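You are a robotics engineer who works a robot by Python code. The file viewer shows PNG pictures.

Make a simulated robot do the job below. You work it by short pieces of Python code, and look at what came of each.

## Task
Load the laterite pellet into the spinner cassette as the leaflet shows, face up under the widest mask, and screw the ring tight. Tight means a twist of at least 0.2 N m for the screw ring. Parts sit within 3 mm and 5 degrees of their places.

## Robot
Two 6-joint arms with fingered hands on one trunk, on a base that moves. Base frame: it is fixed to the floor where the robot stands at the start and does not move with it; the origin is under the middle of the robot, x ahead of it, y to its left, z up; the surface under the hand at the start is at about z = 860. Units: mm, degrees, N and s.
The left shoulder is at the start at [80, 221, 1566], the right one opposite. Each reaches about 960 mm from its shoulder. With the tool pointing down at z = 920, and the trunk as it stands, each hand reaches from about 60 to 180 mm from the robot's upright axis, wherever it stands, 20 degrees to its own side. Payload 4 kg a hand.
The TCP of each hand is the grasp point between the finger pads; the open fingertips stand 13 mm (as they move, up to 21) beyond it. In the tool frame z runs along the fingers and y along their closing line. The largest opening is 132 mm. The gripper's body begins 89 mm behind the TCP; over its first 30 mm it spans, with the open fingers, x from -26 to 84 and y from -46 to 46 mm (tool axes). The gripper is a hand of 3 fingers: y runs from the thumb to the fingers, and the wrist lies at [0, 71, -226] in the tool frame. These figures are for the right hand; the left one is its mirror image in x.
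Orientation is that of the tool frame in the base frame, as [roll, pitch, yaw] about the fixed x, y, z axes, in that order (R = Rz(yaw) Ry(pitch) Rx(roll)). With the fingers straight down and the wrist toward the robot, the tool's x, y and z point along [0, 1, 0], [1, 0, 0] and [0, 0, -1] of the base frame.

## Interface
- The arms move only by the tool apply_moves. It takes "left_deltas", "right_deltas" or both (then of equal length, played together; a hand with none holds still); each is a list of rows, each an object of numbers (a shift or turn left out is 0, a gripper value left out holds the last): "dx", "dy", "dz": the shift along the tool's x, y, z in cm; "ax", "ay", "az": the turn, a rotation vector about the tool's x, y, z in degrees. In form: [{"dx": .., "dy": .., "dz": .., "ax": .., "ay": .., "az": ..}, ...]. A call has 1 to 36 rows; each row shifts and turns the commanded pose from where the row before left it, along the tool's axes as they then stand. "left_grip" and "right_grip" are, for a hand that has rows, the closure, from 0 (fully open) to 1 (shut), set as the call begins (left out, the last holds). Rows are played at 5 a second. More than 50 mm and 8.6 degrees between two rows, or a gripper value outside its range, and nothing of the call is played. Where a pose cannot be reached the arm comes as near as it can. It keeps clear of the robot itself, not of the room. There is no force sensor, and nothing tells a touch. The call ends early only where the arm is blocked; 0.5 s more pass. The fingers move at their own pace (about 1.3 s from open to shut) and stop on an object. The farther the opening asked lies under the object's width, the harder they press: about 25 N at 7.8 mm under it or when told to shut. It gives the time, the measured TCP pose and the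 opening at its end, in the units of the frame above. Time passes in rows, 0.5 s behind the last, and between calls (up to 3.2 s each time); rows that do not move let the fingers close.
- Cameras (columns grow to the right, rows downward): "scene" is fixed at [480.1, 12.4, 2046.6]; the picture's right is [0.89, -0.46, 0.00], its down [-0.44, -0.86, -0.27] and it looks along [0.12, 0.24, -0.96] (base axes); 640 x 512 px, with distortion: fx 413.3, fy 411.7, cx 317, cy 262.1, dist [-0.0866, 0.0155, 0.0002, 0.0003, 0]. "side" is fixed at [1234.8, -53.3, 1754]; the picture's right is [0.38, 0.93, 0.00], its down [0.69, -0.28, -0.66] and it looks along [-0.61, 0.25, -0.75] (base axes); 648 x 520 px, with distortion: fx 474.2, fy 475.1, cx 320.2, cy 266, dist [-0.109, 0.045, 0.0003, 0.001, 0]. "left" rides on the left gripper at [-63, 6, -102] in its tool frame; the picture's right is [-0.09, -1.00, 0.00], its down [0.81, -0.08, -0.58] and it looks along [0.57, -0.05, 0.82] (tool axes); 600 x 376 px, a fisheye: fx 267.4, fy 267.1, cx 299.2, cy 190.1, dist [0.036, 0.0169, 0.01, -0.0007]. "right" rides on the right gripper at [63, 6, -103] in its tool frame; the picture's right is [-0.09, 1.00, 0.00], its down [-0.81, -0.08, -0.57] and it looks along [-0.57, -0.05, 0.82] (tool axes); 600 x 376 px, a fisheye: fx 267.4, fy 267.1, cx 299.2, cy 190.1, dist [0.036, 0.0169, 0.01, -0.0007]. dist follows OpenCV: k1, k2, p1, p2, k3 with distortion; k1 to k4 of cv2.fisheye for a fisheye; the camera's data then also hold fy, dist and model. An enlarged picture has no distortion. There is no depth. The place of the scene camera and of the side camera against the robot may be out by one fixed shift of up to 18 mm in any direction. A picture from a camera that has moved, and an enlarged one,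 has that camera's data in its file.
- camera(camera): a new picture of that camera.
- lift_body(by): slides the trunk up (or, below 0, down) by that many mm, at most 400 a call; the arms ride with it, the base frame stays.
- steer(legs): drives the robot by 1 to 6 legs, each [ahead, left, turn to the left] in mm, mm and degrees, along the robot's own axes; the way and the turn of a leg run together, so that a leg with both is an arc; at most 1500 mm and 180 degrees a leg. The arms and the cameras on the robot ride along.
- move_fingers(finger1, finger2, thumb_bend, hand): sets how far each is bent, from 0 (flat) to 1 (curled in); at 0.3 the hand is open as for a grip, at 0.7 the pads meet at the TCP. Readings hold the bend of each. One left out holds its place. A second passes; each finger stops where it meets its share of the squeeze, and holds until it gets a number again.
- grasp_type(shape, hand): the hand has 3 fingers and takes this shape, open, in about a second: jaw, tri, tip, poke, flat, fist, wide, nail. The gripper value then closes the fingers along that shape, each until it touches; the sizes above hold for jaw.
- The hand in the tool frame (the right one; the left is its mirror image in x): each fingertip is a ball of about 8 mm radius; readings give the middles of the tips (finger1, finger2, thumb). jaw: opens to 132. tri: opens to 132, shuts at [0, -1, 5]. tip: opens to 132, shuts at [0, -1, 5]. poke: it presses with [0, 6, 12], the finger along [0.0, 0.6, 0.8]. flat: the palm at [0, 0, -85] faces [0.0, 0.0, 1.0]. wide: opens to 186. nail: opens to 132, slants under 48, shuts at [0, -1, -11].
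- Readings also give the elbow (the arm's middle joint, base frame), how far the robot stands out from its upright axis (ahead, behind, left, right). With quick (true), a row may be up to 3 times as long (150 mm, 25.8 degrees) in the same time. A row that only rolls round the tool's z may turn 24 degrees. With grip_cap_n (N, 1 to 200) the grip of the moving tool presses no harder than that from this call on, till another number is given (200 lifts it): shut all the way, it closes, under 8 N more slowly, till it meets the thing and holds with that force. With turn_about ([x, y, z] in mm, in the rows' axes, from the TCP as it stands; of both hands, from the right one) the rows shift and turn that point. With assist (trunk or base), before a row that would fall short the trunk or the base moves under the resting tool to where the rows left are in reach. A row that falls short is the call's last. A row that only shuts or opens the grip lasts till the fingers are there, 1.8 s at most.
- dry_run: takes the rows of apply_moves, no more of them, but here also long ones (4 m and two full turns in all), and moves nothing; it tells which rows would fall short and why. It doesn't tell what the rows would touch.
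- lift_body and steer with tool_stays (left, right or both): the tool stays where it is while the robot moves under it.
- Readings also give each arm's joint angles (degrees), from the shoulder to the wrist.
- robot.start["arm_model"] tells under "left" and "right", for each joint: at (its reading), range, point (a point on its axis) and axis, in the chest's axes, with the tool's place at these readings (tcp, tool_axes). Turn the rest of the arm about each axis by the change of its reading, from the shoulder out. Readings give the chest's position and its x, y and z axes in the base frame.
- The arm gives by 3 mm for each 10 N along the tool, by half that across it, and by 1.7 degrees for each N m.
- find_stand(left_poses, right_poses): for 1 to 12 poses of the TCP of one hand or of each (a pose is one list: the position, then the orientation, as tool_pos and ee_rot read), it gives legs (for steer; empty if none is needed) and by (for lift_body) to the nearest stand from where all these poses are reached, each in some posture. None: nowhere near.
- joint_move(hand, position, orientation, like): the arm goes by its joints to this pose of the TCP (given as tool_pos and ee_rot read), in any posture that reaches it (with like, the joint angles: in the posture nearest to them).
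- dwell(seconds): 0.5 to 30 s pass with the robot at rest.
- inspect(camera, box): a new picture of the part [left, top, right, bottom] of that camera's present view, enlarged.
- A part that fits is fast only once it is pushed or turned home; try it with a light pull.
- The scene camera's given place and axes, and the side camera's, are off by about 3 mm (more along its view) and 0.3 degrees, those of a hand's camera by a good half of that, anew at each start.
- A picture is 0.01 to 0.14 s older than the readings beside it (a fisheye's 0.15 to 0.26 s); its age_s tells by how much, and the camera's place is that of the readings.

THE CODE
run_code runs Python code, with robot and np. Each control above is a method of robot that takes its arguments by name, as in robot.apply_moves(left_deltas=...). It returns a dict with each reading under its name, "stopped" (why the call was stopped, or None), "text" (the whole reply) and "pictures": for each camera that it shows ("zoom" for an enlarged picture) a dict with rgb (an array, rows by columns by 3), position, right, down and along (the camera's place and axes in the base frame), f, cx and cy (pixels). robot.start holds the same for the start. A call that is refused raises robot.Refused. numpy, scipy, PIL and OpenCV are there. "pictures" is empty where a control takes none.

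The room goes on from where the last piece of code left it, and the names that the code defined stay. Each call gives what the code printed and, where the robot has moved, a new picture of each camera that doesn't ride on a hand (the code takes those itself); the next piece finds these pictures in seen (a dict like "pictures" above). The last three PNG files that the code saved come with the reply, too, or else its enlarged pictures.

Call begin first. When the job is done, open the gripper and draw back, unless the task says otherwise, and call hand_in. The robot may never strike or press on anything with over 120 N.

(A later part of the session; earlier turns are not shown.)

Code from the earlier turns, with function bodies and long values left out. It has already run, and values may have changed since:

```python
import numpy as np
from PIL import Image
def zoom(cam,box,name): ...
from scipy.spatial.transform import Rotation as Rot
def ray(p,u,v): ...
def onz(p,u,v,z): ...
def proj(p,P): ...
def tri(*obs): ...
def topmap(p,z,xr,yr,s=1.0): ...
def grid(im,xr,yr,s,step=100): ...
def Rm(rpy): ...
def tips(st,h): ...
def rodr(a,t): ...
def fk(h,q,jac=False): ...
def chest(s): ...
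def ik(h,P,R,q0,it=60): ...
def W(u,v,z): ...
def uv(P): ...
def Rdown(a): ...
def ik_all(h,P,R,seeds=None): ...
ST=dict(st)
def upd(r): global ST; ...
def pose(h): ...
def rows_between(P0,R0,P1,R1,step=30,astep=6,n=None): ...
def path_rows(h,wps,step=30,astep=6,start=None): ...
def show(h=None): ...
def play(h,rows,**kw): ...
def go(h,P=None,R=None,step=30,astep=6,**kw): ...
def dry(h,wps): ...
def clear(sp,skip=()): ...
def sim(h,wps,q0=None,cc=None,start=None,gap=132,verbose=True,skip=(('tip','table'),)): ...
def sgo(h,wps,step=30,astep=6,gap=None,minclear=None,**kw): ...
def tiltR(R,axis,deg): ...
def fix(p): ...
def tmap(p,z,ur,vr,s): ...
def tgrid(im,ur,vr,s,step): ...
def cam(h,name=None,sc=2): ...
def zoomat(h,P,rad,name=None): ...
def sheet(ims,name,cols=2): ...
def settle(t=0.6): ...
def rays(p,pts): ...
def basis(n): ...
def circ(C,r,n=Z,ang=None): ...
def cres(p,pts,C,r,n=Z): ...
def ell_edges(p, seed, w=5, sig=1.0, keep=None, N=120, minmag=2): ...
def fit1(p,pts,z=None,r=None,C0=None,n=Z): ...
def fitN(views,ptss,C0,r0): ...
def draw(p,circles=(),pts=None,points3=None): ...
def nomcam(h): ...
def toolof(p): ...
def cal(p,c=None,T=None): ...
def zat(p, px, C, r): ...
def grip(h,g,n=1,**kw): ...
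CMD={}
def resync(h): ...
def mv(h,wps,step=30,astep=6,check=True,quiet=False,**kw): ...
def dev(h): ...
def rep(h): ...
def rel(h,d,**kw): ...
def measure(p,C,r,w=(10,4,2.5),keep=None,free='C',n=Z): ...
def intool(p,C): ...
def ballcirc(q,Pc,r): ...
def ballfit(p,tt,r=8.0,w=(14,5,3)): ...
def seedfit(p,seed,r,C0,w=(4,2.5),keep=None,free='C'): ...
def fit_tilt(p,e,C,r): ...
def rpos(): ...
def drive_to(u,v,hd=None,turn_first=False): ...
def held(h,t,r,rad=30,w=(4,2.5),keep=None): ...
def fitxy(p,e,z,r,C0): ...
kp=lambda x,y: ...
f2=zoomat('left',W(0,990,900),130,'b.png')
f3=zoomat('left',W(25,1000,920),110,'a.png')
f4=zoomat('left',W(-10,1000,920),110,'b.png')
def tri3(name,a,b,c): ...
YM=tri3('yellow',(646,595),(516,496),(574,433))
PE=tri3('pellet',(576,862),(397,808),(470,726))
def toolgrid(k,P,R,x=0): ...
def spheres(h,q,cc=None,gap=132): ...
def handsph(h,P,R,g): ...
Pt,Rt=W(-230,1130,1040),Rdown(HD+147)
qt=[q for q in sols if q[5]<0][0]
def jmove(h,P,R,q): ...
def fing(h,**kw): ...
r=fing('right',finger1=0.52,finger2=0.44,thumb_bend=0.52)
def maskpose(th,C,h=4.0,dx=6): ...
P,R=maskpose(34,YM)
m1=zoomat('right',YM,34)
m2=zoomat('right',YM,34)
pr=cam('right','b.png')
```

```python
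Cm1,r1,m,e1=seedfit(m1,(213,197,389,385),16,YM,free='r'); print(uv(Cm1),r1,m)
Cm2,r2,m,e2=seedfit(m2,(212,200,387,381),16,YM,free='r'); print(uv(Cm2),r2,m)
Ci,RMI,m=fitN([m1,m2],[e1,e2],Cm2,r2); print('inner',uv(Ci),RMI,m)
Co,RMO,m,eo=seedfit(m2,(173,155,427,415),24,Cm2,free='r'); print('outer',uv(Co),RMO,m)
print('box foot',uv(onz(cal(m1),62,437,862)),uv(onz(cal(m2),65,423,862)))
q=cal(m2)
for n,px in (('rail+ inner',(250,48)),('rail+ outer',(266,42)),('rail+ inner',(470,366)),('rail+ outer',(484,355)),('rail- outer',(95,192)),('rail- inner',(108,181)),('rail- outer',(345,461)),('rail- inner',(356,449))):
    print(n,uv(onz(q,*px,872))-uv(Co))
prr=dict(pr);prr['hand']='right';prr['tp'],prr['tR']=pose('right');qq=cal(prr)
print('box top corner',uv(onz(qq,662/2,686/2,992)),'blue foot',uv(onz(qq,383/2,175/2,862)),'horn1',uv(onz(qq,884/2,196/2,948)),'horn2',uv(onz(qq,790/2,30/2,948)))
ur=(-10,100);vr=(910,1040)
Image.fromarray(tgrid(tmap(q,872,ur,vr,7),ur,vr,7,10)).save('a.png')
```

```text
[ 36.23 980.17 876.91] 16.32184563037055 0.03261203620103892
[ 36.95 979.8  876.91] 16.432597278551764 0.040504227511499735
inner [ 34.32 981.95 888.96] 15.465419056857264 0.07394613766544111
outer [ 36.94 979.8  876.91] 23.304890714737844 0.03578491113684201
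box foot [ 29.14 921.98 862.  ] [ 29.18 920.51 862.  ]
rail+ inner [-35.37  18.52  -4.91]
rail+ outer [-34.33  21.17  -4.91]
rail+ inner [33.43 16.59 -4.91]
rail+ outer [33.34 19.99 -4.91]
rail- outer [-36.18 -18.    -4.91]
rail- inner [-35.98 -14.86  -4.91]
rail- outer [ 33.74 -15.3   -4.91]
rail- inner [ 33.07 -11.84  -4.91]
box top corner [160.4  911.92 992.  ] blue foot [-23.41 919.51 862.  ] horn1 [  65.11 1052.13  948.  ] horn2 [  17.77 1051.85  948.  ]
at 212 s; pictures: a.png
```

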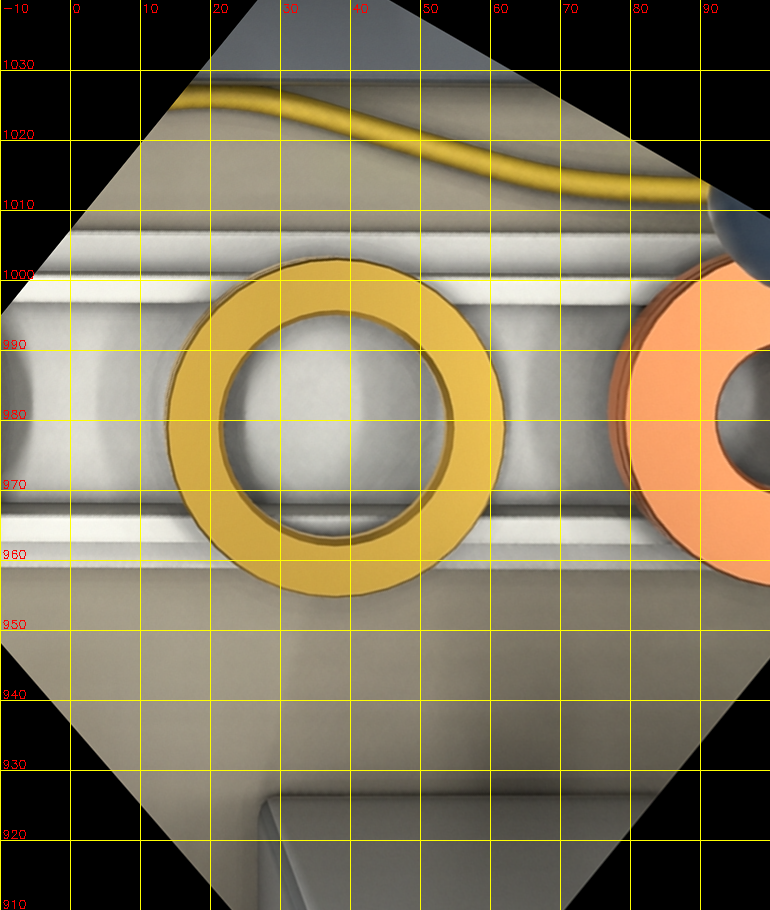

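```python
YM2=Co.copy()
P,R=maskpose(32.5,YM2)
d0=toolof(m2)[0]-CMD['right'][0]; print('offset',d0)
mv('right',[(np.r_[(P-d0)[:2],970.5],R)],quiet=True)
MV=[];MZ=[]
for z in (945,920,903):
    mv('right',(np.r_[CMD['right'][0][:2],z],None),step=8); settle()
    p=zoomat('right',YM2,30)
    C,r,m,e=measure(p,YM2,RMI:=16.42,w=(5,3,2),free='r'); print(uv(C),r,m,intool(p,C),dev('right'))
    MV.append((p,e,CMD['right']))
pr=cam('right','b.png')
sheet([draw(MV[-1][0],[(C,r)]),zoomat('side',YM+[0,0,60],90),zoomat('scene',YM+[0,0,80],90)],'a.png')
```

```text
offset [ 1.02  0.46 -1.37]
 q [ -36.83   19.23   67.84  -38.6   -74.87 -104.06] err 0.0 clear (9, 'tknuck', 'grey')
right cmd [581.26 784.66 945.  ] dev [-0.76  0.44 -0.3 ] [ 0.08 -0.18 -0.4 ] gap 60.1 q [-36.8, 18.4, 0.0, 69.4, -38.4, -75.6, -104.2] t 214.1
[ 36.64 979.94 876.91] 16.365011739917893 0.03763637275261189 [ 6.08  1.02 66.53] (array([-0.86,  0.44, -0.3 ]), array([ 0.08, -0.18, -0.4 ]))
 q [ -36.84   20.16   62.21  -39.5   -71.22 -100.97] err 0.0 clear (9, 'tknuck', 'grey')
right cmd [581.26 784.66 920.  ] dev [-0.26  0.24 -0.5 ] [ 0.08 -0.18 -0.4 ] gap 60.1 q [-36.9, 19.4, 0.0, 63.8, -39.3, -72.0, -101.2] t 215.9
[ 37.11 980.29 876.91] 16.368985837847948 0.038050578632592646 [ 6.69  0.7  41.67] (array([-0.16,  0.34, -0.6 ]), array([ 0.08, -0.18, -0.4 ]))
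 q [-36.84  21.09  57.87 -40.3  -68.6  -98.63] err 0.0 clear (8, 'knuck', 'changer')
right cmd [581.26 784.66 903.  ] dev [ 0.44 -0.56 -0.1 ] [ 0.08 -0.18 -0.4 ] gap 60.1 q [-36.9, 20.3, 0.0, 59.5, -40.0, -69.4, -98.8] t 217.6
[ 37.26 979.53 876.91] 16.546057035760274 0.001735432404446513 [ 6.06  0.54 25.9 ] (array([ 0.14, -0.46,  0.1 ]), array([ 0.08, -0.18, -0.4 ]))
at 218 s; pictures: scene, side, b.png, a.png
```

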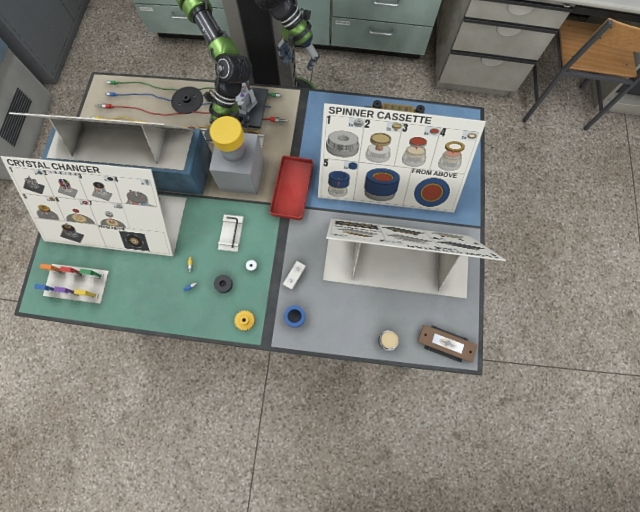

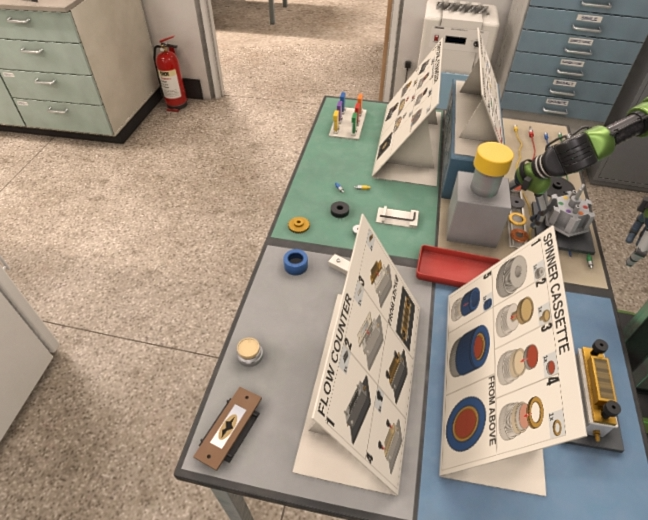

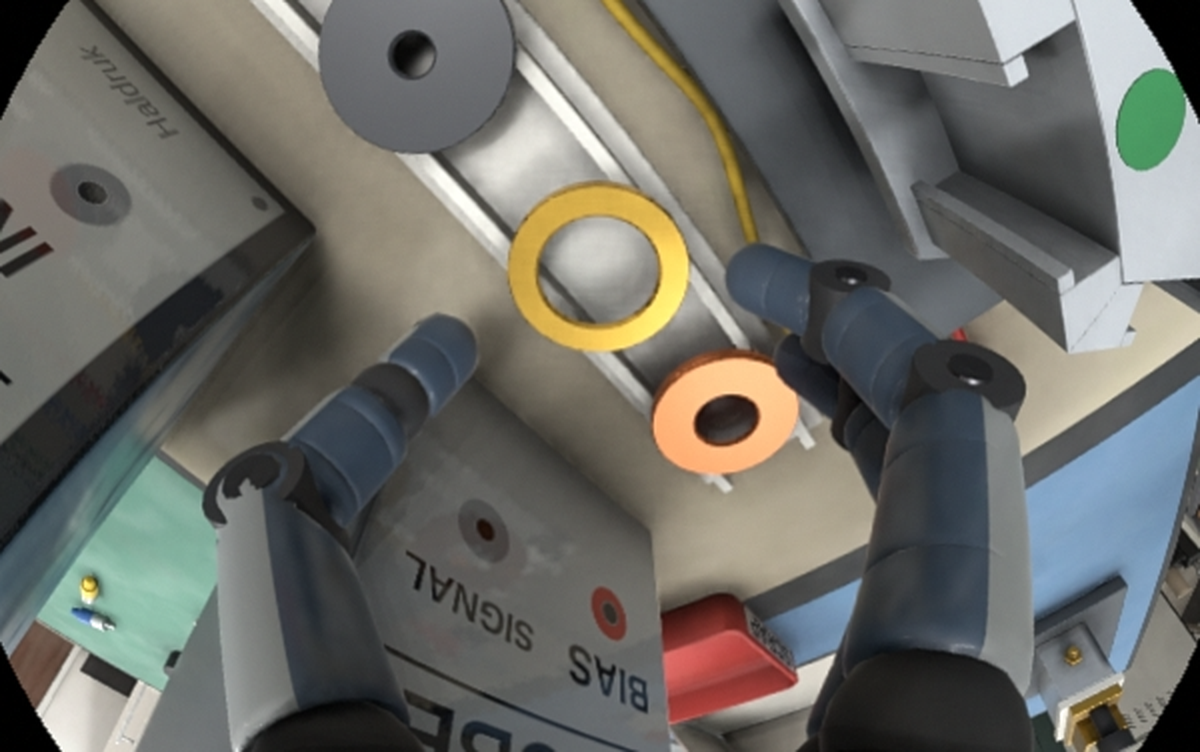

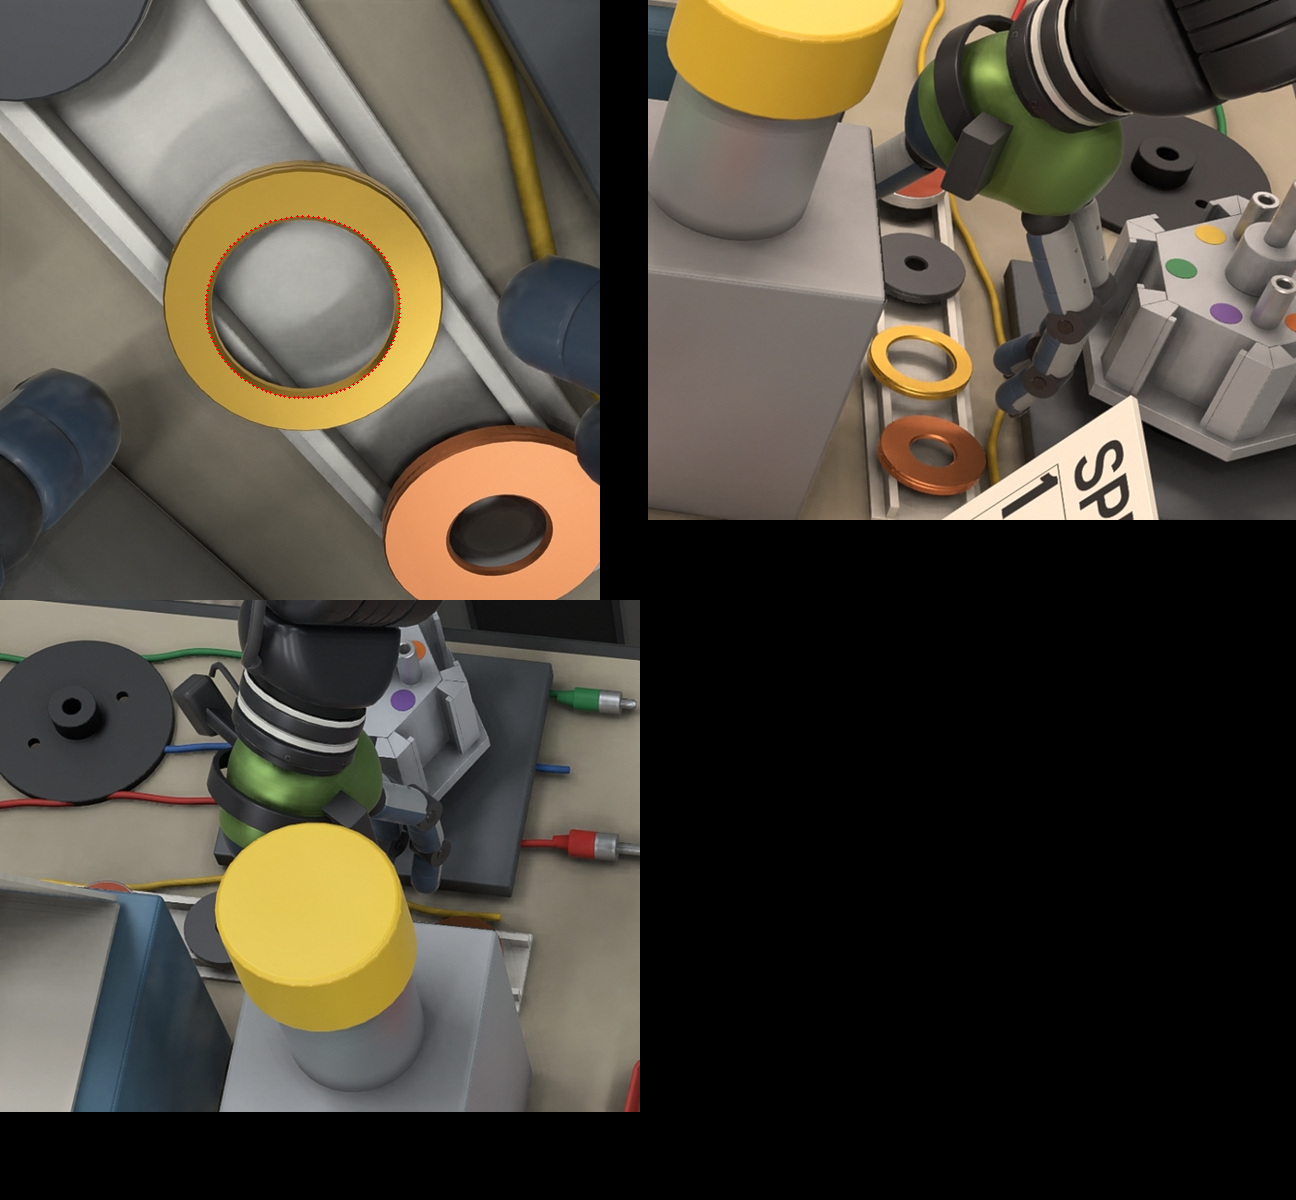

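```python
Es=[]
for p,e,T in MV:
    C,r,m,e=measure(p,YM2,23.3,w=(4,2.5),free='r',keep=lambda x,y:y>230); Es.append(e); print(uv(C),r,m,len(e))
vs=[cal(p,T=(T[0],toolof(p)[1])) for p,e,T in MV]
print([ (lambda x:(uv(x[0]),x[1],x[2]))(fitN(vs,EE,YM2,r0)) for EE,r0 in (([e for p,e,T in MV],16.4),(Es,23.3))])
vs2=[m1,m2]+[p for p,e,T in MV]
eo1=measure(m1,Cm1,23.2,w=(4,2.5),free='r',keep=lambda x,y:y>230)[3]
for zz in (875,876,877,878,879): print(zz,[round(fit1(p,e,z=zz)[1],2) for p,e in zip(vs2,[eo1,eo]+Es)])
for f in (f3,f4,f2):
    print('left view',measure(f,YM,23.3,w=(3,2,1.5),free='r',keep=lambda x,y,c=proj(cal(f),YM)[0]:True)[1:3])
p=MV[-1][0]; C=fit1(p,Es[-1],z=877)[0]
print('thick',zat(p,(303,160),C,23.3)-877)
zz=zoomat('right',YM2+CMD['right'][1]@[20,0,0],10,'a.png')
```

```text
[ 36.66 979.94 876.91] 23.211972717144157 0.043925936770005336 76
[ 37.04 980.32 876.91] 23.234296014568702 0.03464124488117193 82
[ 37.22 979.54 876.91] 23.492036441741835 0.046481194181335894 82
[(array([ 37.52, 979.07, 874.91]), np.float64(16.776163648679685), np.float64(0.18564483827335643)), (array([ 37.14, 979.31, 875.87]), np.float64(23.678833196426503), np.float64(0.20081902472772484))]
875 [np.float64(23.36), np.float64(23.53), np.float64(23.48), np.float64(23.54), np.float64(23.84)]
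876 [np.float64(23.27), np.float64(23.41), np.float64(23.34), np.float64(23.38), np.float64(23.66)]
877 [np.float64(23.17), np.float64(23.29), np.float64(23.2), np.float64(23.22), np.float64(23.48)]
878 [np.float64(23.08), np.float64(23.17), np.float64(23.06), np.float64(23.06), np.float64(23.29)]
879 [np.float64(22.98), np.float64(23.05), np.float64(22.92), np.float64(22.9), np.float64(23.11)]
left view (np.float64(23.288565098584304), np.float64(0.17032956051546755))
left view (np.float64(23.357253381371518), np.float64(0.16835649855640966))
left view (np.float64(23.262099818560266), np.float64(0.16088372265022954))
thick -7.215018950658759
at 218 s; pictures: a.png
```

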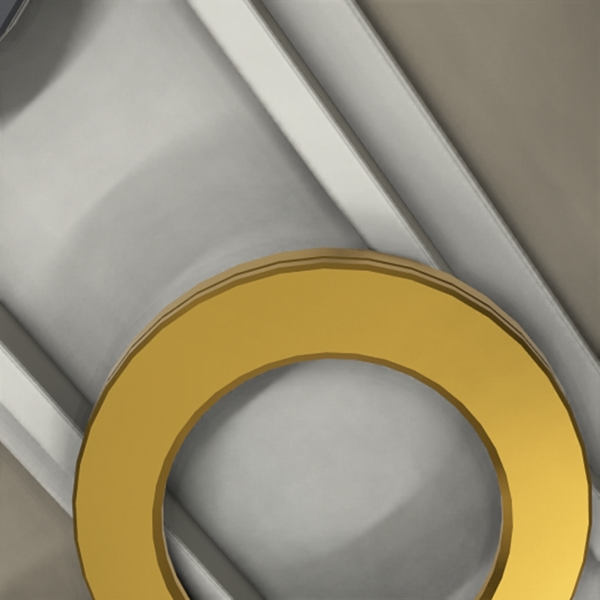

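```python
rel('right',CMD['right'][1]@[0,1.3,0],quiet=True)
mv('right',(np.r_[CMD['right'][0][:2],880.0],None),step=4,grip_cap_n=6); settle(); rep('right')
p=zoomat('right',YM2,36)
C,r,m,e=measure(p,YM2,16.45,w=(5,3,2)); print(uv(C),r,m,intool(p,C)); print(ST['right_fingertips'])
sheet([draw(p,[(C,r)]),zoomat('side',YM+[0,0,10],50)],'a.png')
```

```text
q [-36.98  22.74  51.26 -41.71 -64.95 -94.98] err 0.0 clear (3, 'tip', 'plate')
right cmd [582.46 785.18 880.  ] dev [ 0.04 -0.08  0.8 ] [ 0.08 -0.18 -0.4 ] gap 60.1 q [-37.1, 21.7, 0.0, 53.5, -41.3, -66.0, -95.4] t 220.3
right cmd [582.46 785.18 880.  ] dev [0.04 0.02 0.5 ] [ 0.08 -0.18 -0.4 ] gap 60.1 q [-37.1, 21.7, 0.0, 53.5, -41.3, -66.0, -95.4] t 220.9
[ 36.7  979.74 877.31] 16.45 0.03318810773219738 [ 6.4  -1.18  2.58]
[[12.9, 36.5, 5.4], [-11.8, 50.1, 5.2], [-0.3, -38.5, 4.1]]
at 221 s; pictures: scene, side, a.png
```

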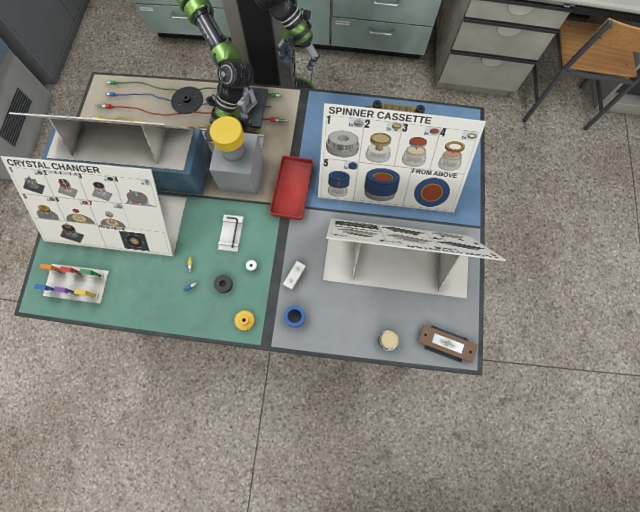

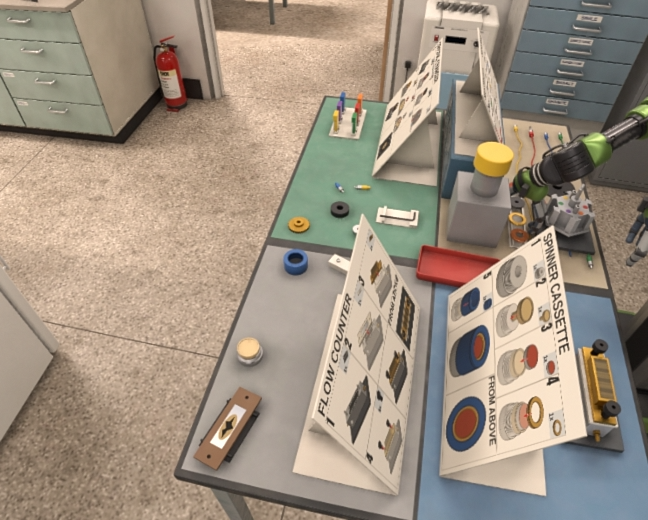

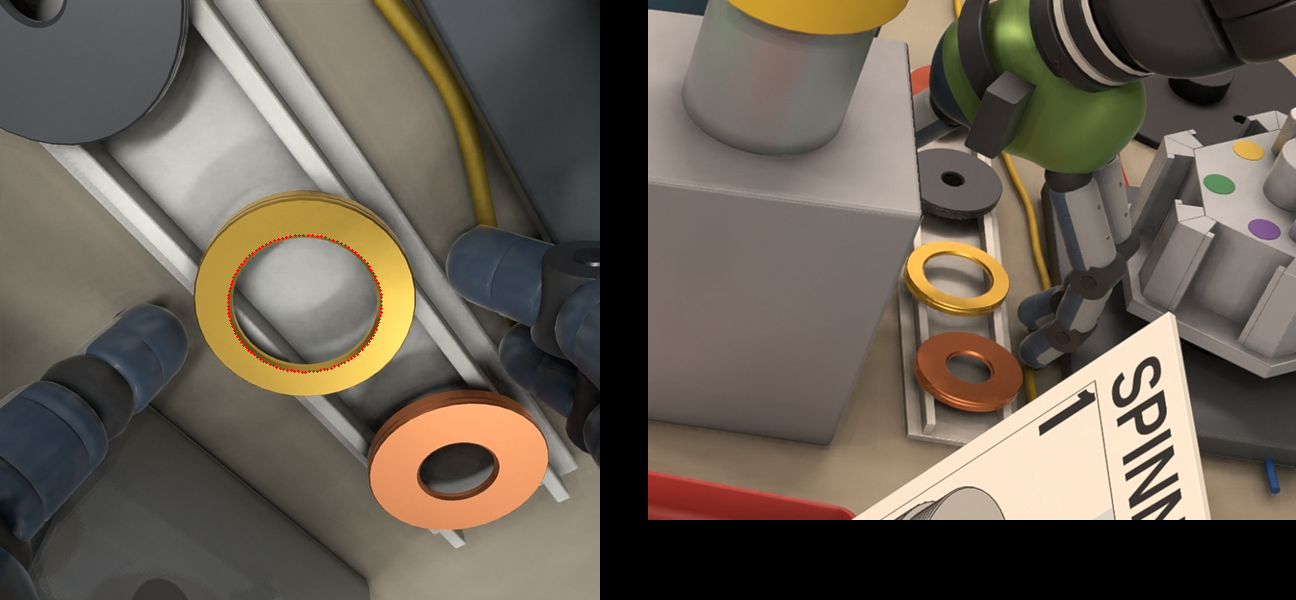

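```python
fing('right',finger1=0.545,thumb_bend=0.545); settle(0.5)
pa=zoomat('right',YM2,36)
C,r,m,e=measure(pa,YM2,16.45,w=(6,3,2)); print(uv(C),m,intool(pa,C),fit_tilt(pa,e,C,r)[1:])
fing('right',finger1=0.64,thumb_bend=0.64); settle(1.0); print(ST['right_fingertips'])
pb=zoomat('right',YM2,36)
C,r,m,e=measure(pb,C,16.45,w=(6,3,2)); print(uv(C),m,intool(pb,C),fit_tilt(pb,e,C,r)[1:])
sheet([pa,draw(pb,[(C,r)])],'a.png')
```

```text
gap 57.1 [0.54, 0.45, 0.54] [[11.6, 35.5, 4.8], [-11.8, 50.1, 5.2], [-0.6, -36.3, 4.0]]
[ 36.73 979.75 877.28] 0.02568418571104303 [ 6.33 -1.17  2.55] (array([ 0.14, -0.27]), np.float64(0.029704530583025246))
gap 45.1 [0.55, 0.45, 0.6] [[12.7, 32.6, 7.3], [-11.8, 50.1, 5.2], [0.2, -26.6, 4.9]]
[[12.7, 32.6, 7.3], [-11.8, 50.1, 5.2], [0.2, -26.6, 4.9]]
[ 37.04 980.58 877.41] 0.1326105179093222 [ 6.52 -0.31  2.48] (array([ 0.68, -0.91]), np.float64(0.09698925100777167))
at 225 s; pictures: scene, side, a.png
```

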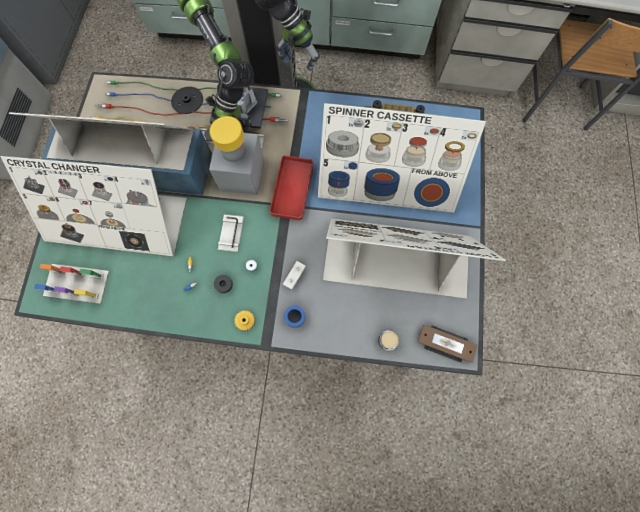

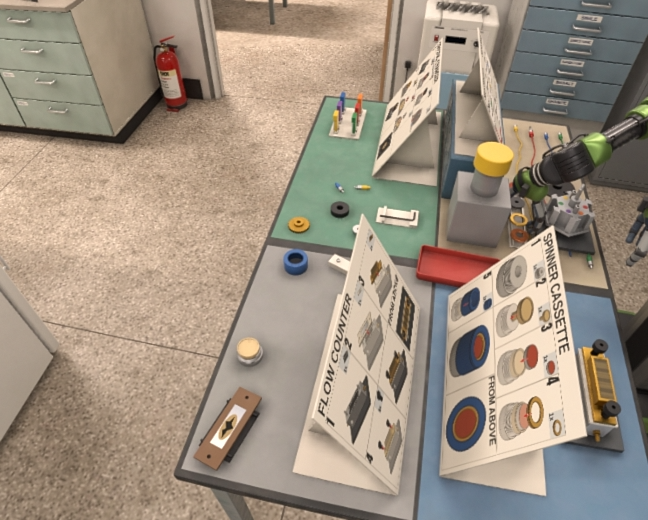

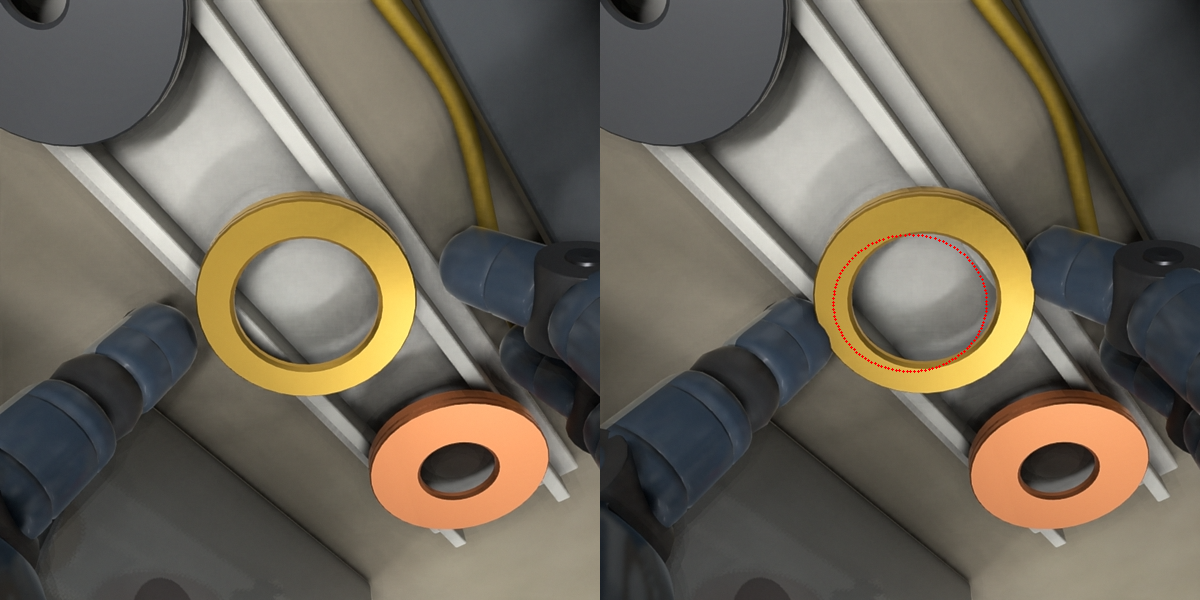

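```python
C,r,m,e=seedfit(pb,(247,233,401,369),16.45,YM2); print(uv(C),m,intool(pb,C),fit_tilt(pb,e,C,r)[1:])
MT=intool(pb,C)
rel('right',[0,0,12],step=3,quiet=True); settle(1.0)
MT2,ph,Ch=held('right',MT,16.45,rad=36,w=(5,3,2)); print(ST['right_fingertips'],ST['right_bend'])
sheet([draw(ph,[(Ch,16.45)]),zoomat('side',YM+[0,0,10],50)],'a.png')
```

```text
[ 38.41 983.33 877.33] 0.03831135530518459 [6.87 2.75 2.58] (array([ 0.26, -0.19]), np.float64(0.03457529322643538))
held [7.02 2.76 2.6 ] m 0.058 tilt [0.63 0.52] [6.96 2.79 2.73] m 0.036
[[12.7, 32.6, 7.3], [-11.8, 50.1, 5.2], [0.2, -26.6, 4.9]] [0.55, 0.45, 0.6]
at 227 s; pictures: scene, side, a.png
```

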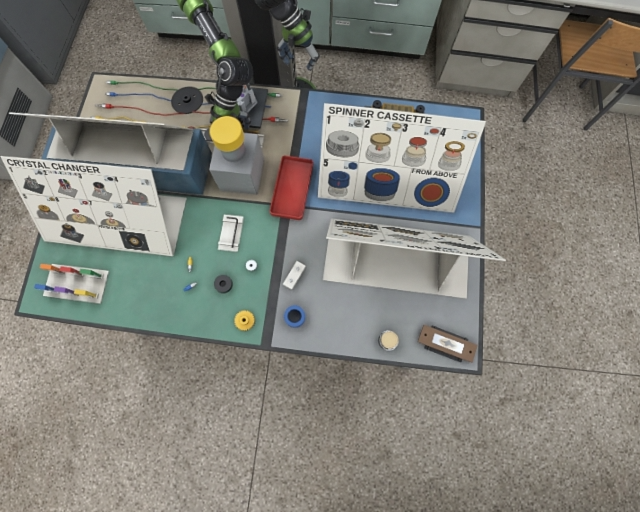

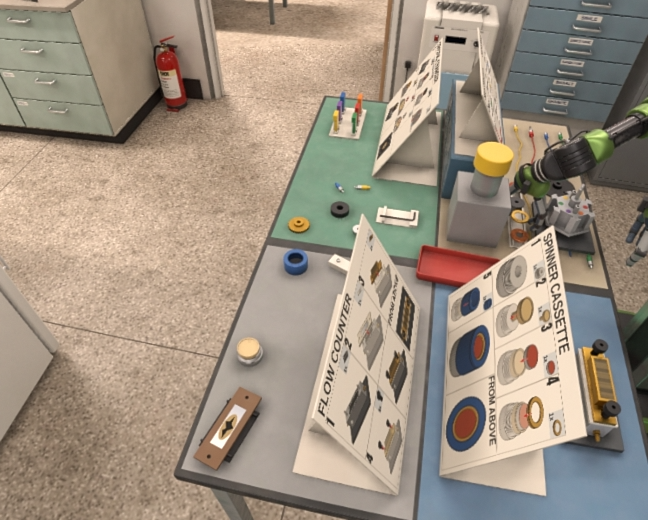

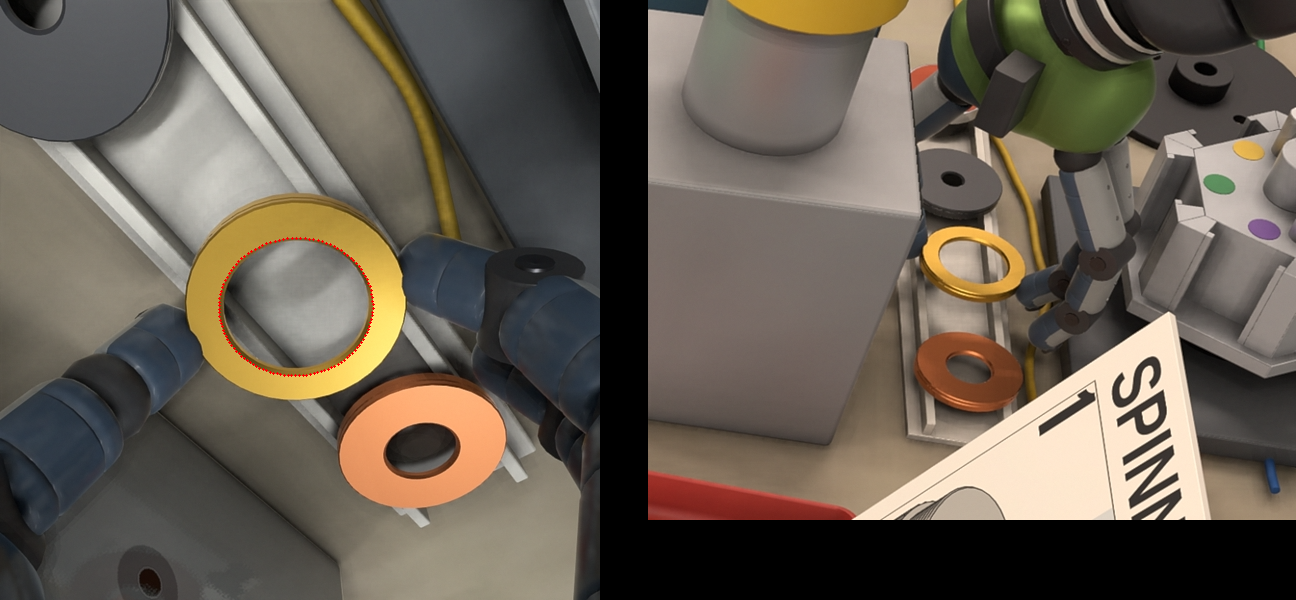

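```python
settle(10)
MT3,ph,Ch=held('right',MT2,16.45,rad=36,w=(4,2))
if np.linalg.norm(MT3-MT2)<0.4:
    rel('right',[0,0,135],step=10); settle()
    MT3,ph,Ch=held('right',MT3,16.45,rad=36,w=(4,2))
    mv('right',[(W(-100,1040,1035),None),(W(-230,1170,1030),None)],step=20); settle()
    MT3,ph,Ch=held('right',MT3,16.45,rad=36,w=(4,2))
sheet([draw(ph,[(Ch,16.45)]),zoomat('side',YM+[0,0,10],110)],'a.png')
```

```text
held [7.   2.76 2.62] m 0.060 tilt [0.58 0.6 ] [6.94 2.79 2.78] m 0.033
 q [ -36.97   18.59   82.47  -37.17  -86.02 -112.65] err 0.0 clear (8, 'tknuck', 'grey')
right cmd [ 582.46  785.18 1027.  ] dev [-0.76 -0.28  0.9 ] [-0.01 -0.22 -0.4 ] gap 45.1 q [-37.1, 18.0, 0.0, 83.9, -37.1, -86.8, -112.7] t 240.1
held [7.03 2.75 2.63] m 0.042 tilt [0.52 0.4 ] [6.99 2.78 2.71] m 0.035
 q [ -25.31   -0.81  108.67  -33.21  -85.03 -125.83] err 0.0 clear (30, 'tknuck', 'blueleaf')
 q [  -8.04  -26.94  129.96  -26.17  -72.57 -138.12] err 0.0 clear (89, 'tknuck', 'blueleaf')
right cmd [ 465.49 1097.78 1030.  ] dev [0.81 0.82 0.6 ] [0.09 0.04 0.2 ] gap 45.1 q [-8.3, -27.6, 0.0, 130.5, -26.4, -72.5, -138.0] t 245.2
held [7.09 2.7  2.75] m 0.051 tilt [0.85 0.18] [7.11 2.74 2.7 ] m 0.033
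at 246 s; pictures: scene, side, a.png
```

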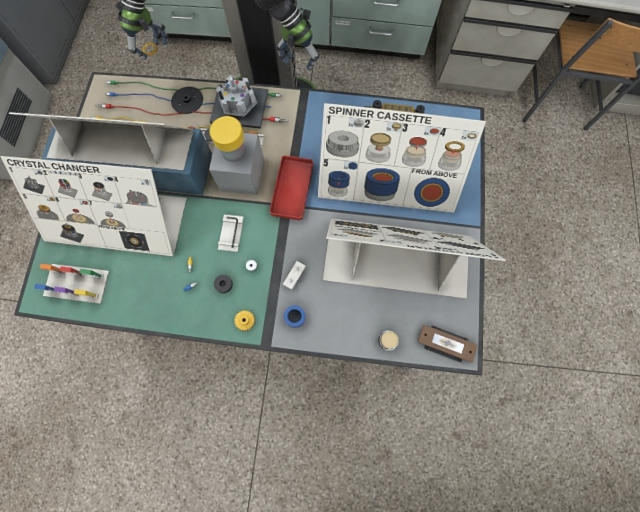

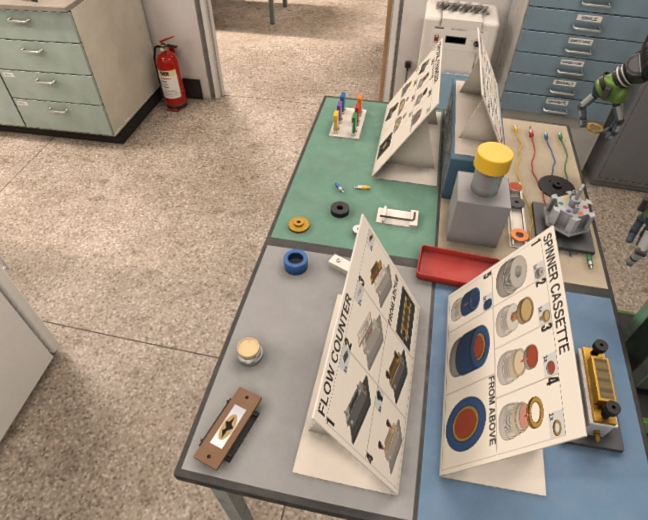

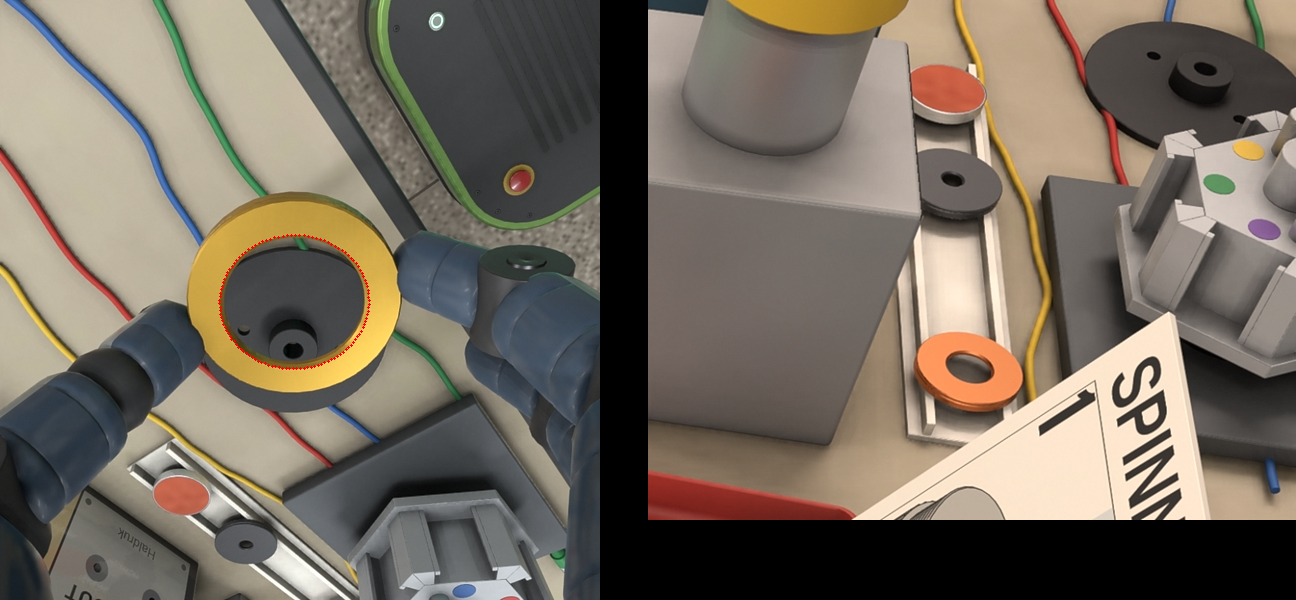

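```python
MT=MT3
mv('left',[(W(230,1220,1000),None)],quiet=True)
drive_to(-320,1520)
HD=rpos()[1]
Rp=Rdown(55.9+90)
sim('left',[(W(-105,1100,1000),Rdown(HD-100)),(W(-101,990,975),Rp),(W(-101,982,930),Rp),(W(-101,982,883),Rp)],start=CMD['left'],gap=52)
grip('left',0.6)
mv('left',[(W(-105,1100,1000),Rdown(HD-100)),(W(-101,990,975),Rp)]); settle()
n1=zoomat('left',PE,32)
mv('left',[(W(-101,983,930),Rp)],step=12); settle()
n2=zoomat('left',PE,32)
pl=cam('left','b.png')
sheet([draw(n1,[(PE,20)]),draw(n2,[(PE,20)]),zoomat('side',PE+[0,0,80],120)],'a.png')
```

```text
robot uv [-317.87 1517.75] heading -124.0 stands out [402.0, 290.0, 330.0, 306.0] t 250.0
 q [ -13.14   -5.99  108.41  -40.82 -101.48  -95.94] err 0.0 clear (51, 'tip', 'changer')
 q [ -9.41  12.16  82.98 -40.02 -99.9  -86.42] err 0.0 clear (41, 'wrist', 'blueleaf2')
 q [ -9.26  14.14  72.75 -39.41 -93.46 -81.24] err 0.0 clear (31, 'wrist', 'blueleaf2')
 q [ -9.27  16.2   61.79 -39.41 -86.58 -75.59] err 0.0 clear (18, 'wrist', 'blueleaf')
left grip 0.6 gap 52.3 [0.54, 0.54, 0.54] [[-11.8, 34.9, 5.2], [12.1, 33.7, 6.4], [0.3, -35.5, 4.7]] [614.3, 1066.8, 999.2]
 q [ -13.06   -5.99  108.4   -40.79 -101.43  -95.99] err 0.0 clear (51, 'tip', 'changer')
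 q [ -9.35  12.16  82.96 -40.   -99.85 -86.46] err 0.0 clear (41, 'wrist', 'blueleaf2')
left cmd [471.4 876.4 975. ] dev [-2.9  1.7  0.1] [ 0.08 -0.06 -0.1 ] gap 52.5 q [-10.1, 11.4, 0.0, 84.4, -40.1, -100.7, -86.3] t 253.2
 q [ -9.25  13.62  73.49 -39.4  -93.56 -81.34] err 0.0 clear (32, 'wrist', 'blueleaf2')
left cmd [467.47 870.61 930.  ] dev [-0.47  1.29  0.3 ] [ 0.17 -0.11 -0.1 ] gap 52.5 q [-9.7, 13.0, 0.0, 74.6, -39.4, -94.3, -81.4] t 255.3
at 256 s; pictures: scene, side, b.png, a.png
```

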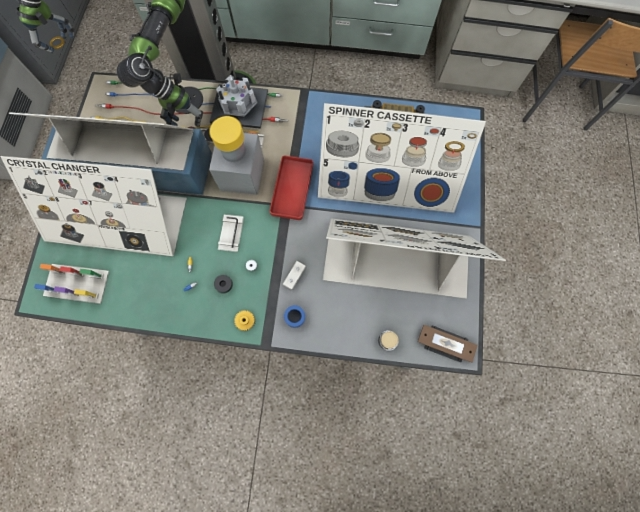

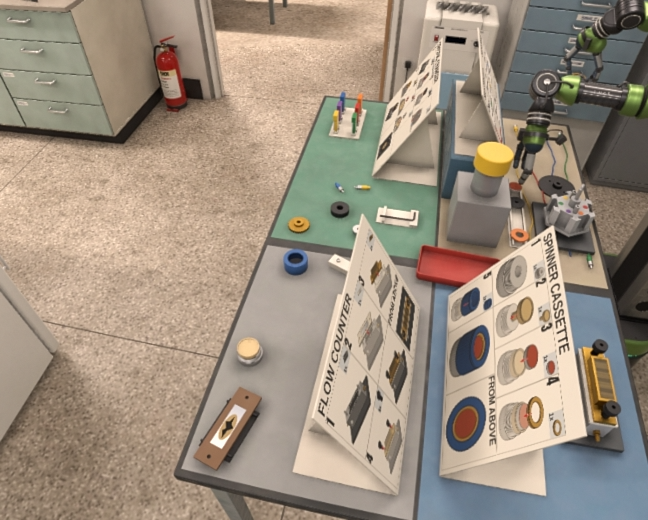

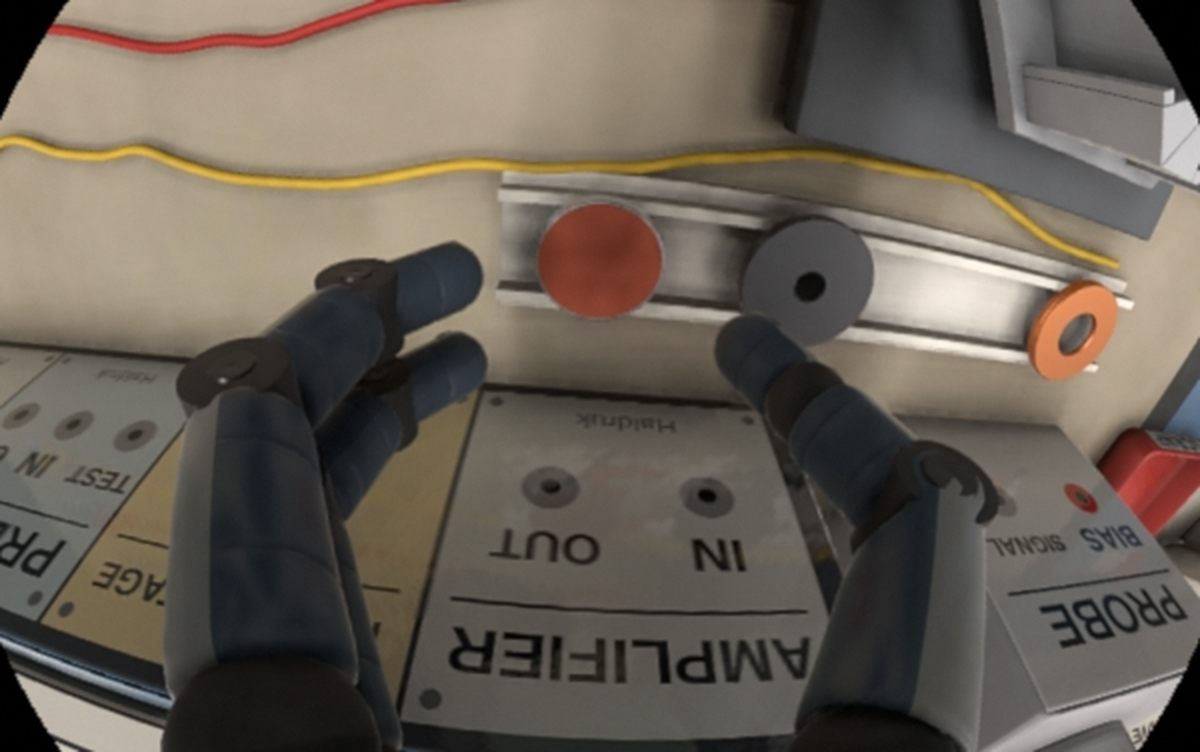

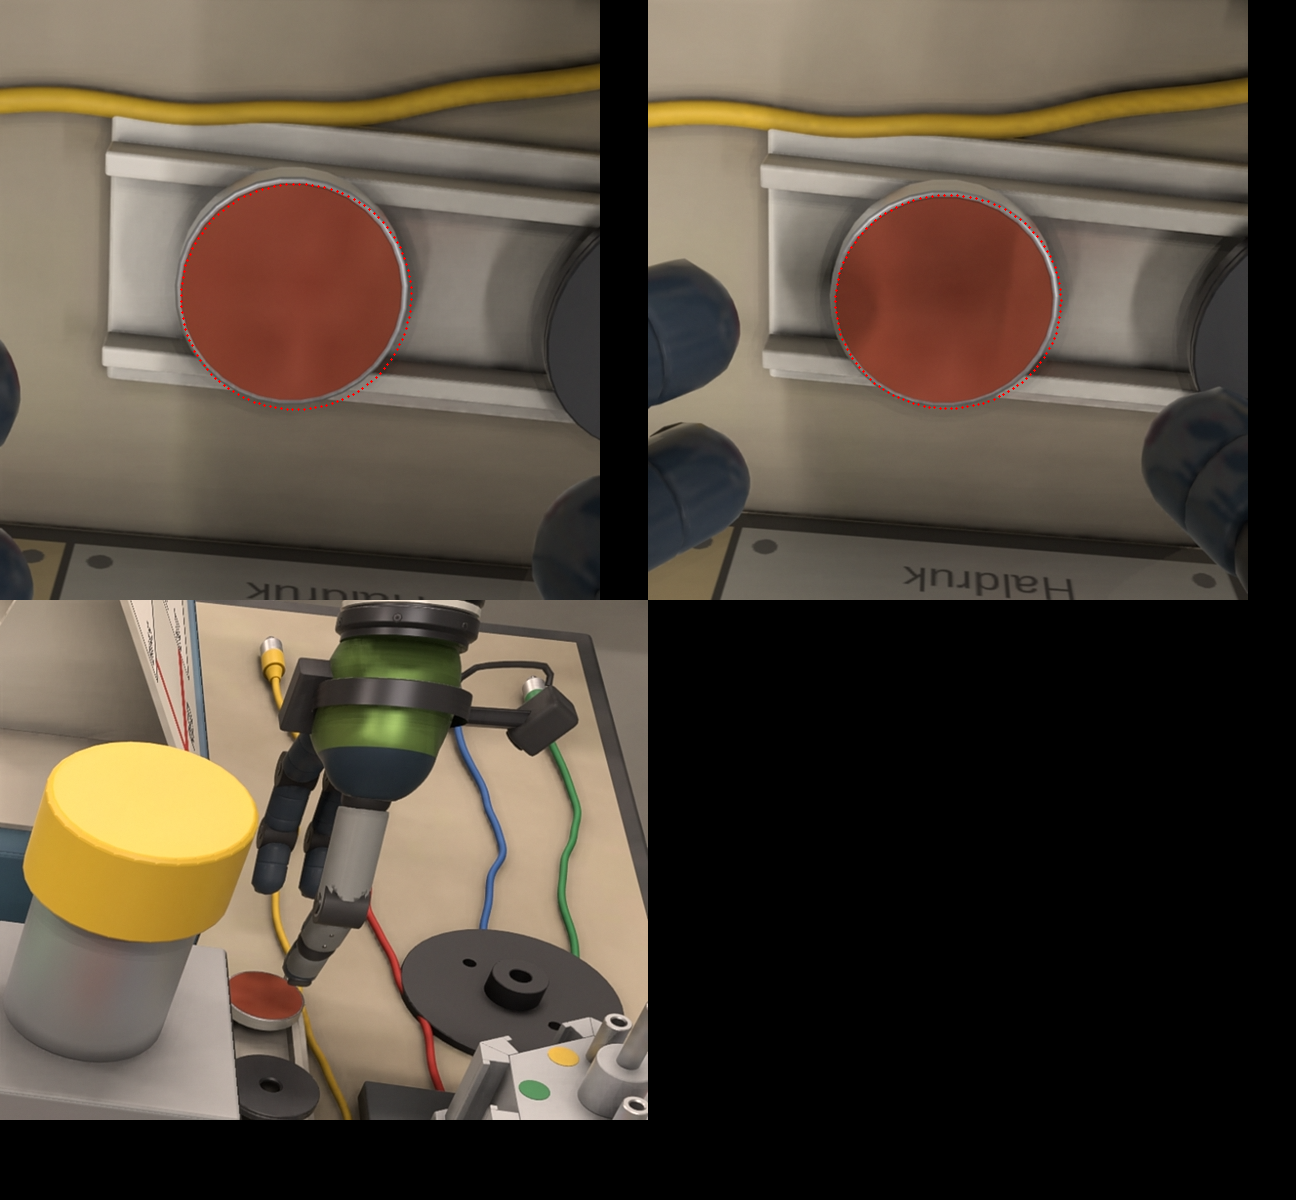

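```python
def chan(p,f):
    q=dict(p); a=p['rgb'].astype(float); q['rgb']=np.repeat(np.clip(f(a),0,255)[...,None],3,2); return q
red=lambda p: chan(p,lambda a:(a[...,0]-a[...,1])/(a[...,0]+a[...,1]+10)*400)
mv('left',[(W(-115,1035,925),Rp)],step=15); settle()
n3=zoomat('left',PE,32,'b.png')
EN=[]
for p in (n1,n2,n3):
    C,r,m,e=measure(red(p),PE,19.3,w=(14,5,2.5),free='r'); EN.append(e); print(uv(C),r,m,len(e))
CP,RP,m=fitN([n1,n2,n3],EN,C,r); print(uv(CP),RP,m)
Cs=[fit1(p,e,r=RP,C0=CP)[0] for p,e in zip((n1,n2,n3),EN)]; print(uv(np.array(Cs)))
Image.fromarray(n3['rgb']).resize((1200,1200),Image.LANCZOS).save('a.png')
Image.fromarray(n2['rgb']).resize((1200,1200),Image.LANCZOS).save('b.png')
```

```text
q [-12.27   5.76  82.84 -39.16 -96.63 -79.94] err 0.0 clear (31, 'tknuck', 'changer')
left cmd [485.03 921.52 925.  ] dev [-2.43  1.58  1.7 ] [ 0.08 -0.06 -0.1 ] gap 52.5 q [-12.8, 5.4, 0.0, 83.7, -39.2, -97.3, -79.9] t 257.1
[-101.89  982.9   879.04] 19.13019199913361 0.04098781210170266 120
[-101.7   982.39  879.04] 19.228099219971874 0.04154950476118735 120
[-102.18  980.83  879.04] 19.282234656984553 0.04258743632850681 120
[-102.15  984.28  883.37] 18.710339302631905 0.17903943521666577
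[[-102.08  984.42  883.4 ]
 [-101.87  984.1   883.19]
 [-102.79  984.25  883.49]]
at 258 s; pictures: scene, side, a.png, b.png
```

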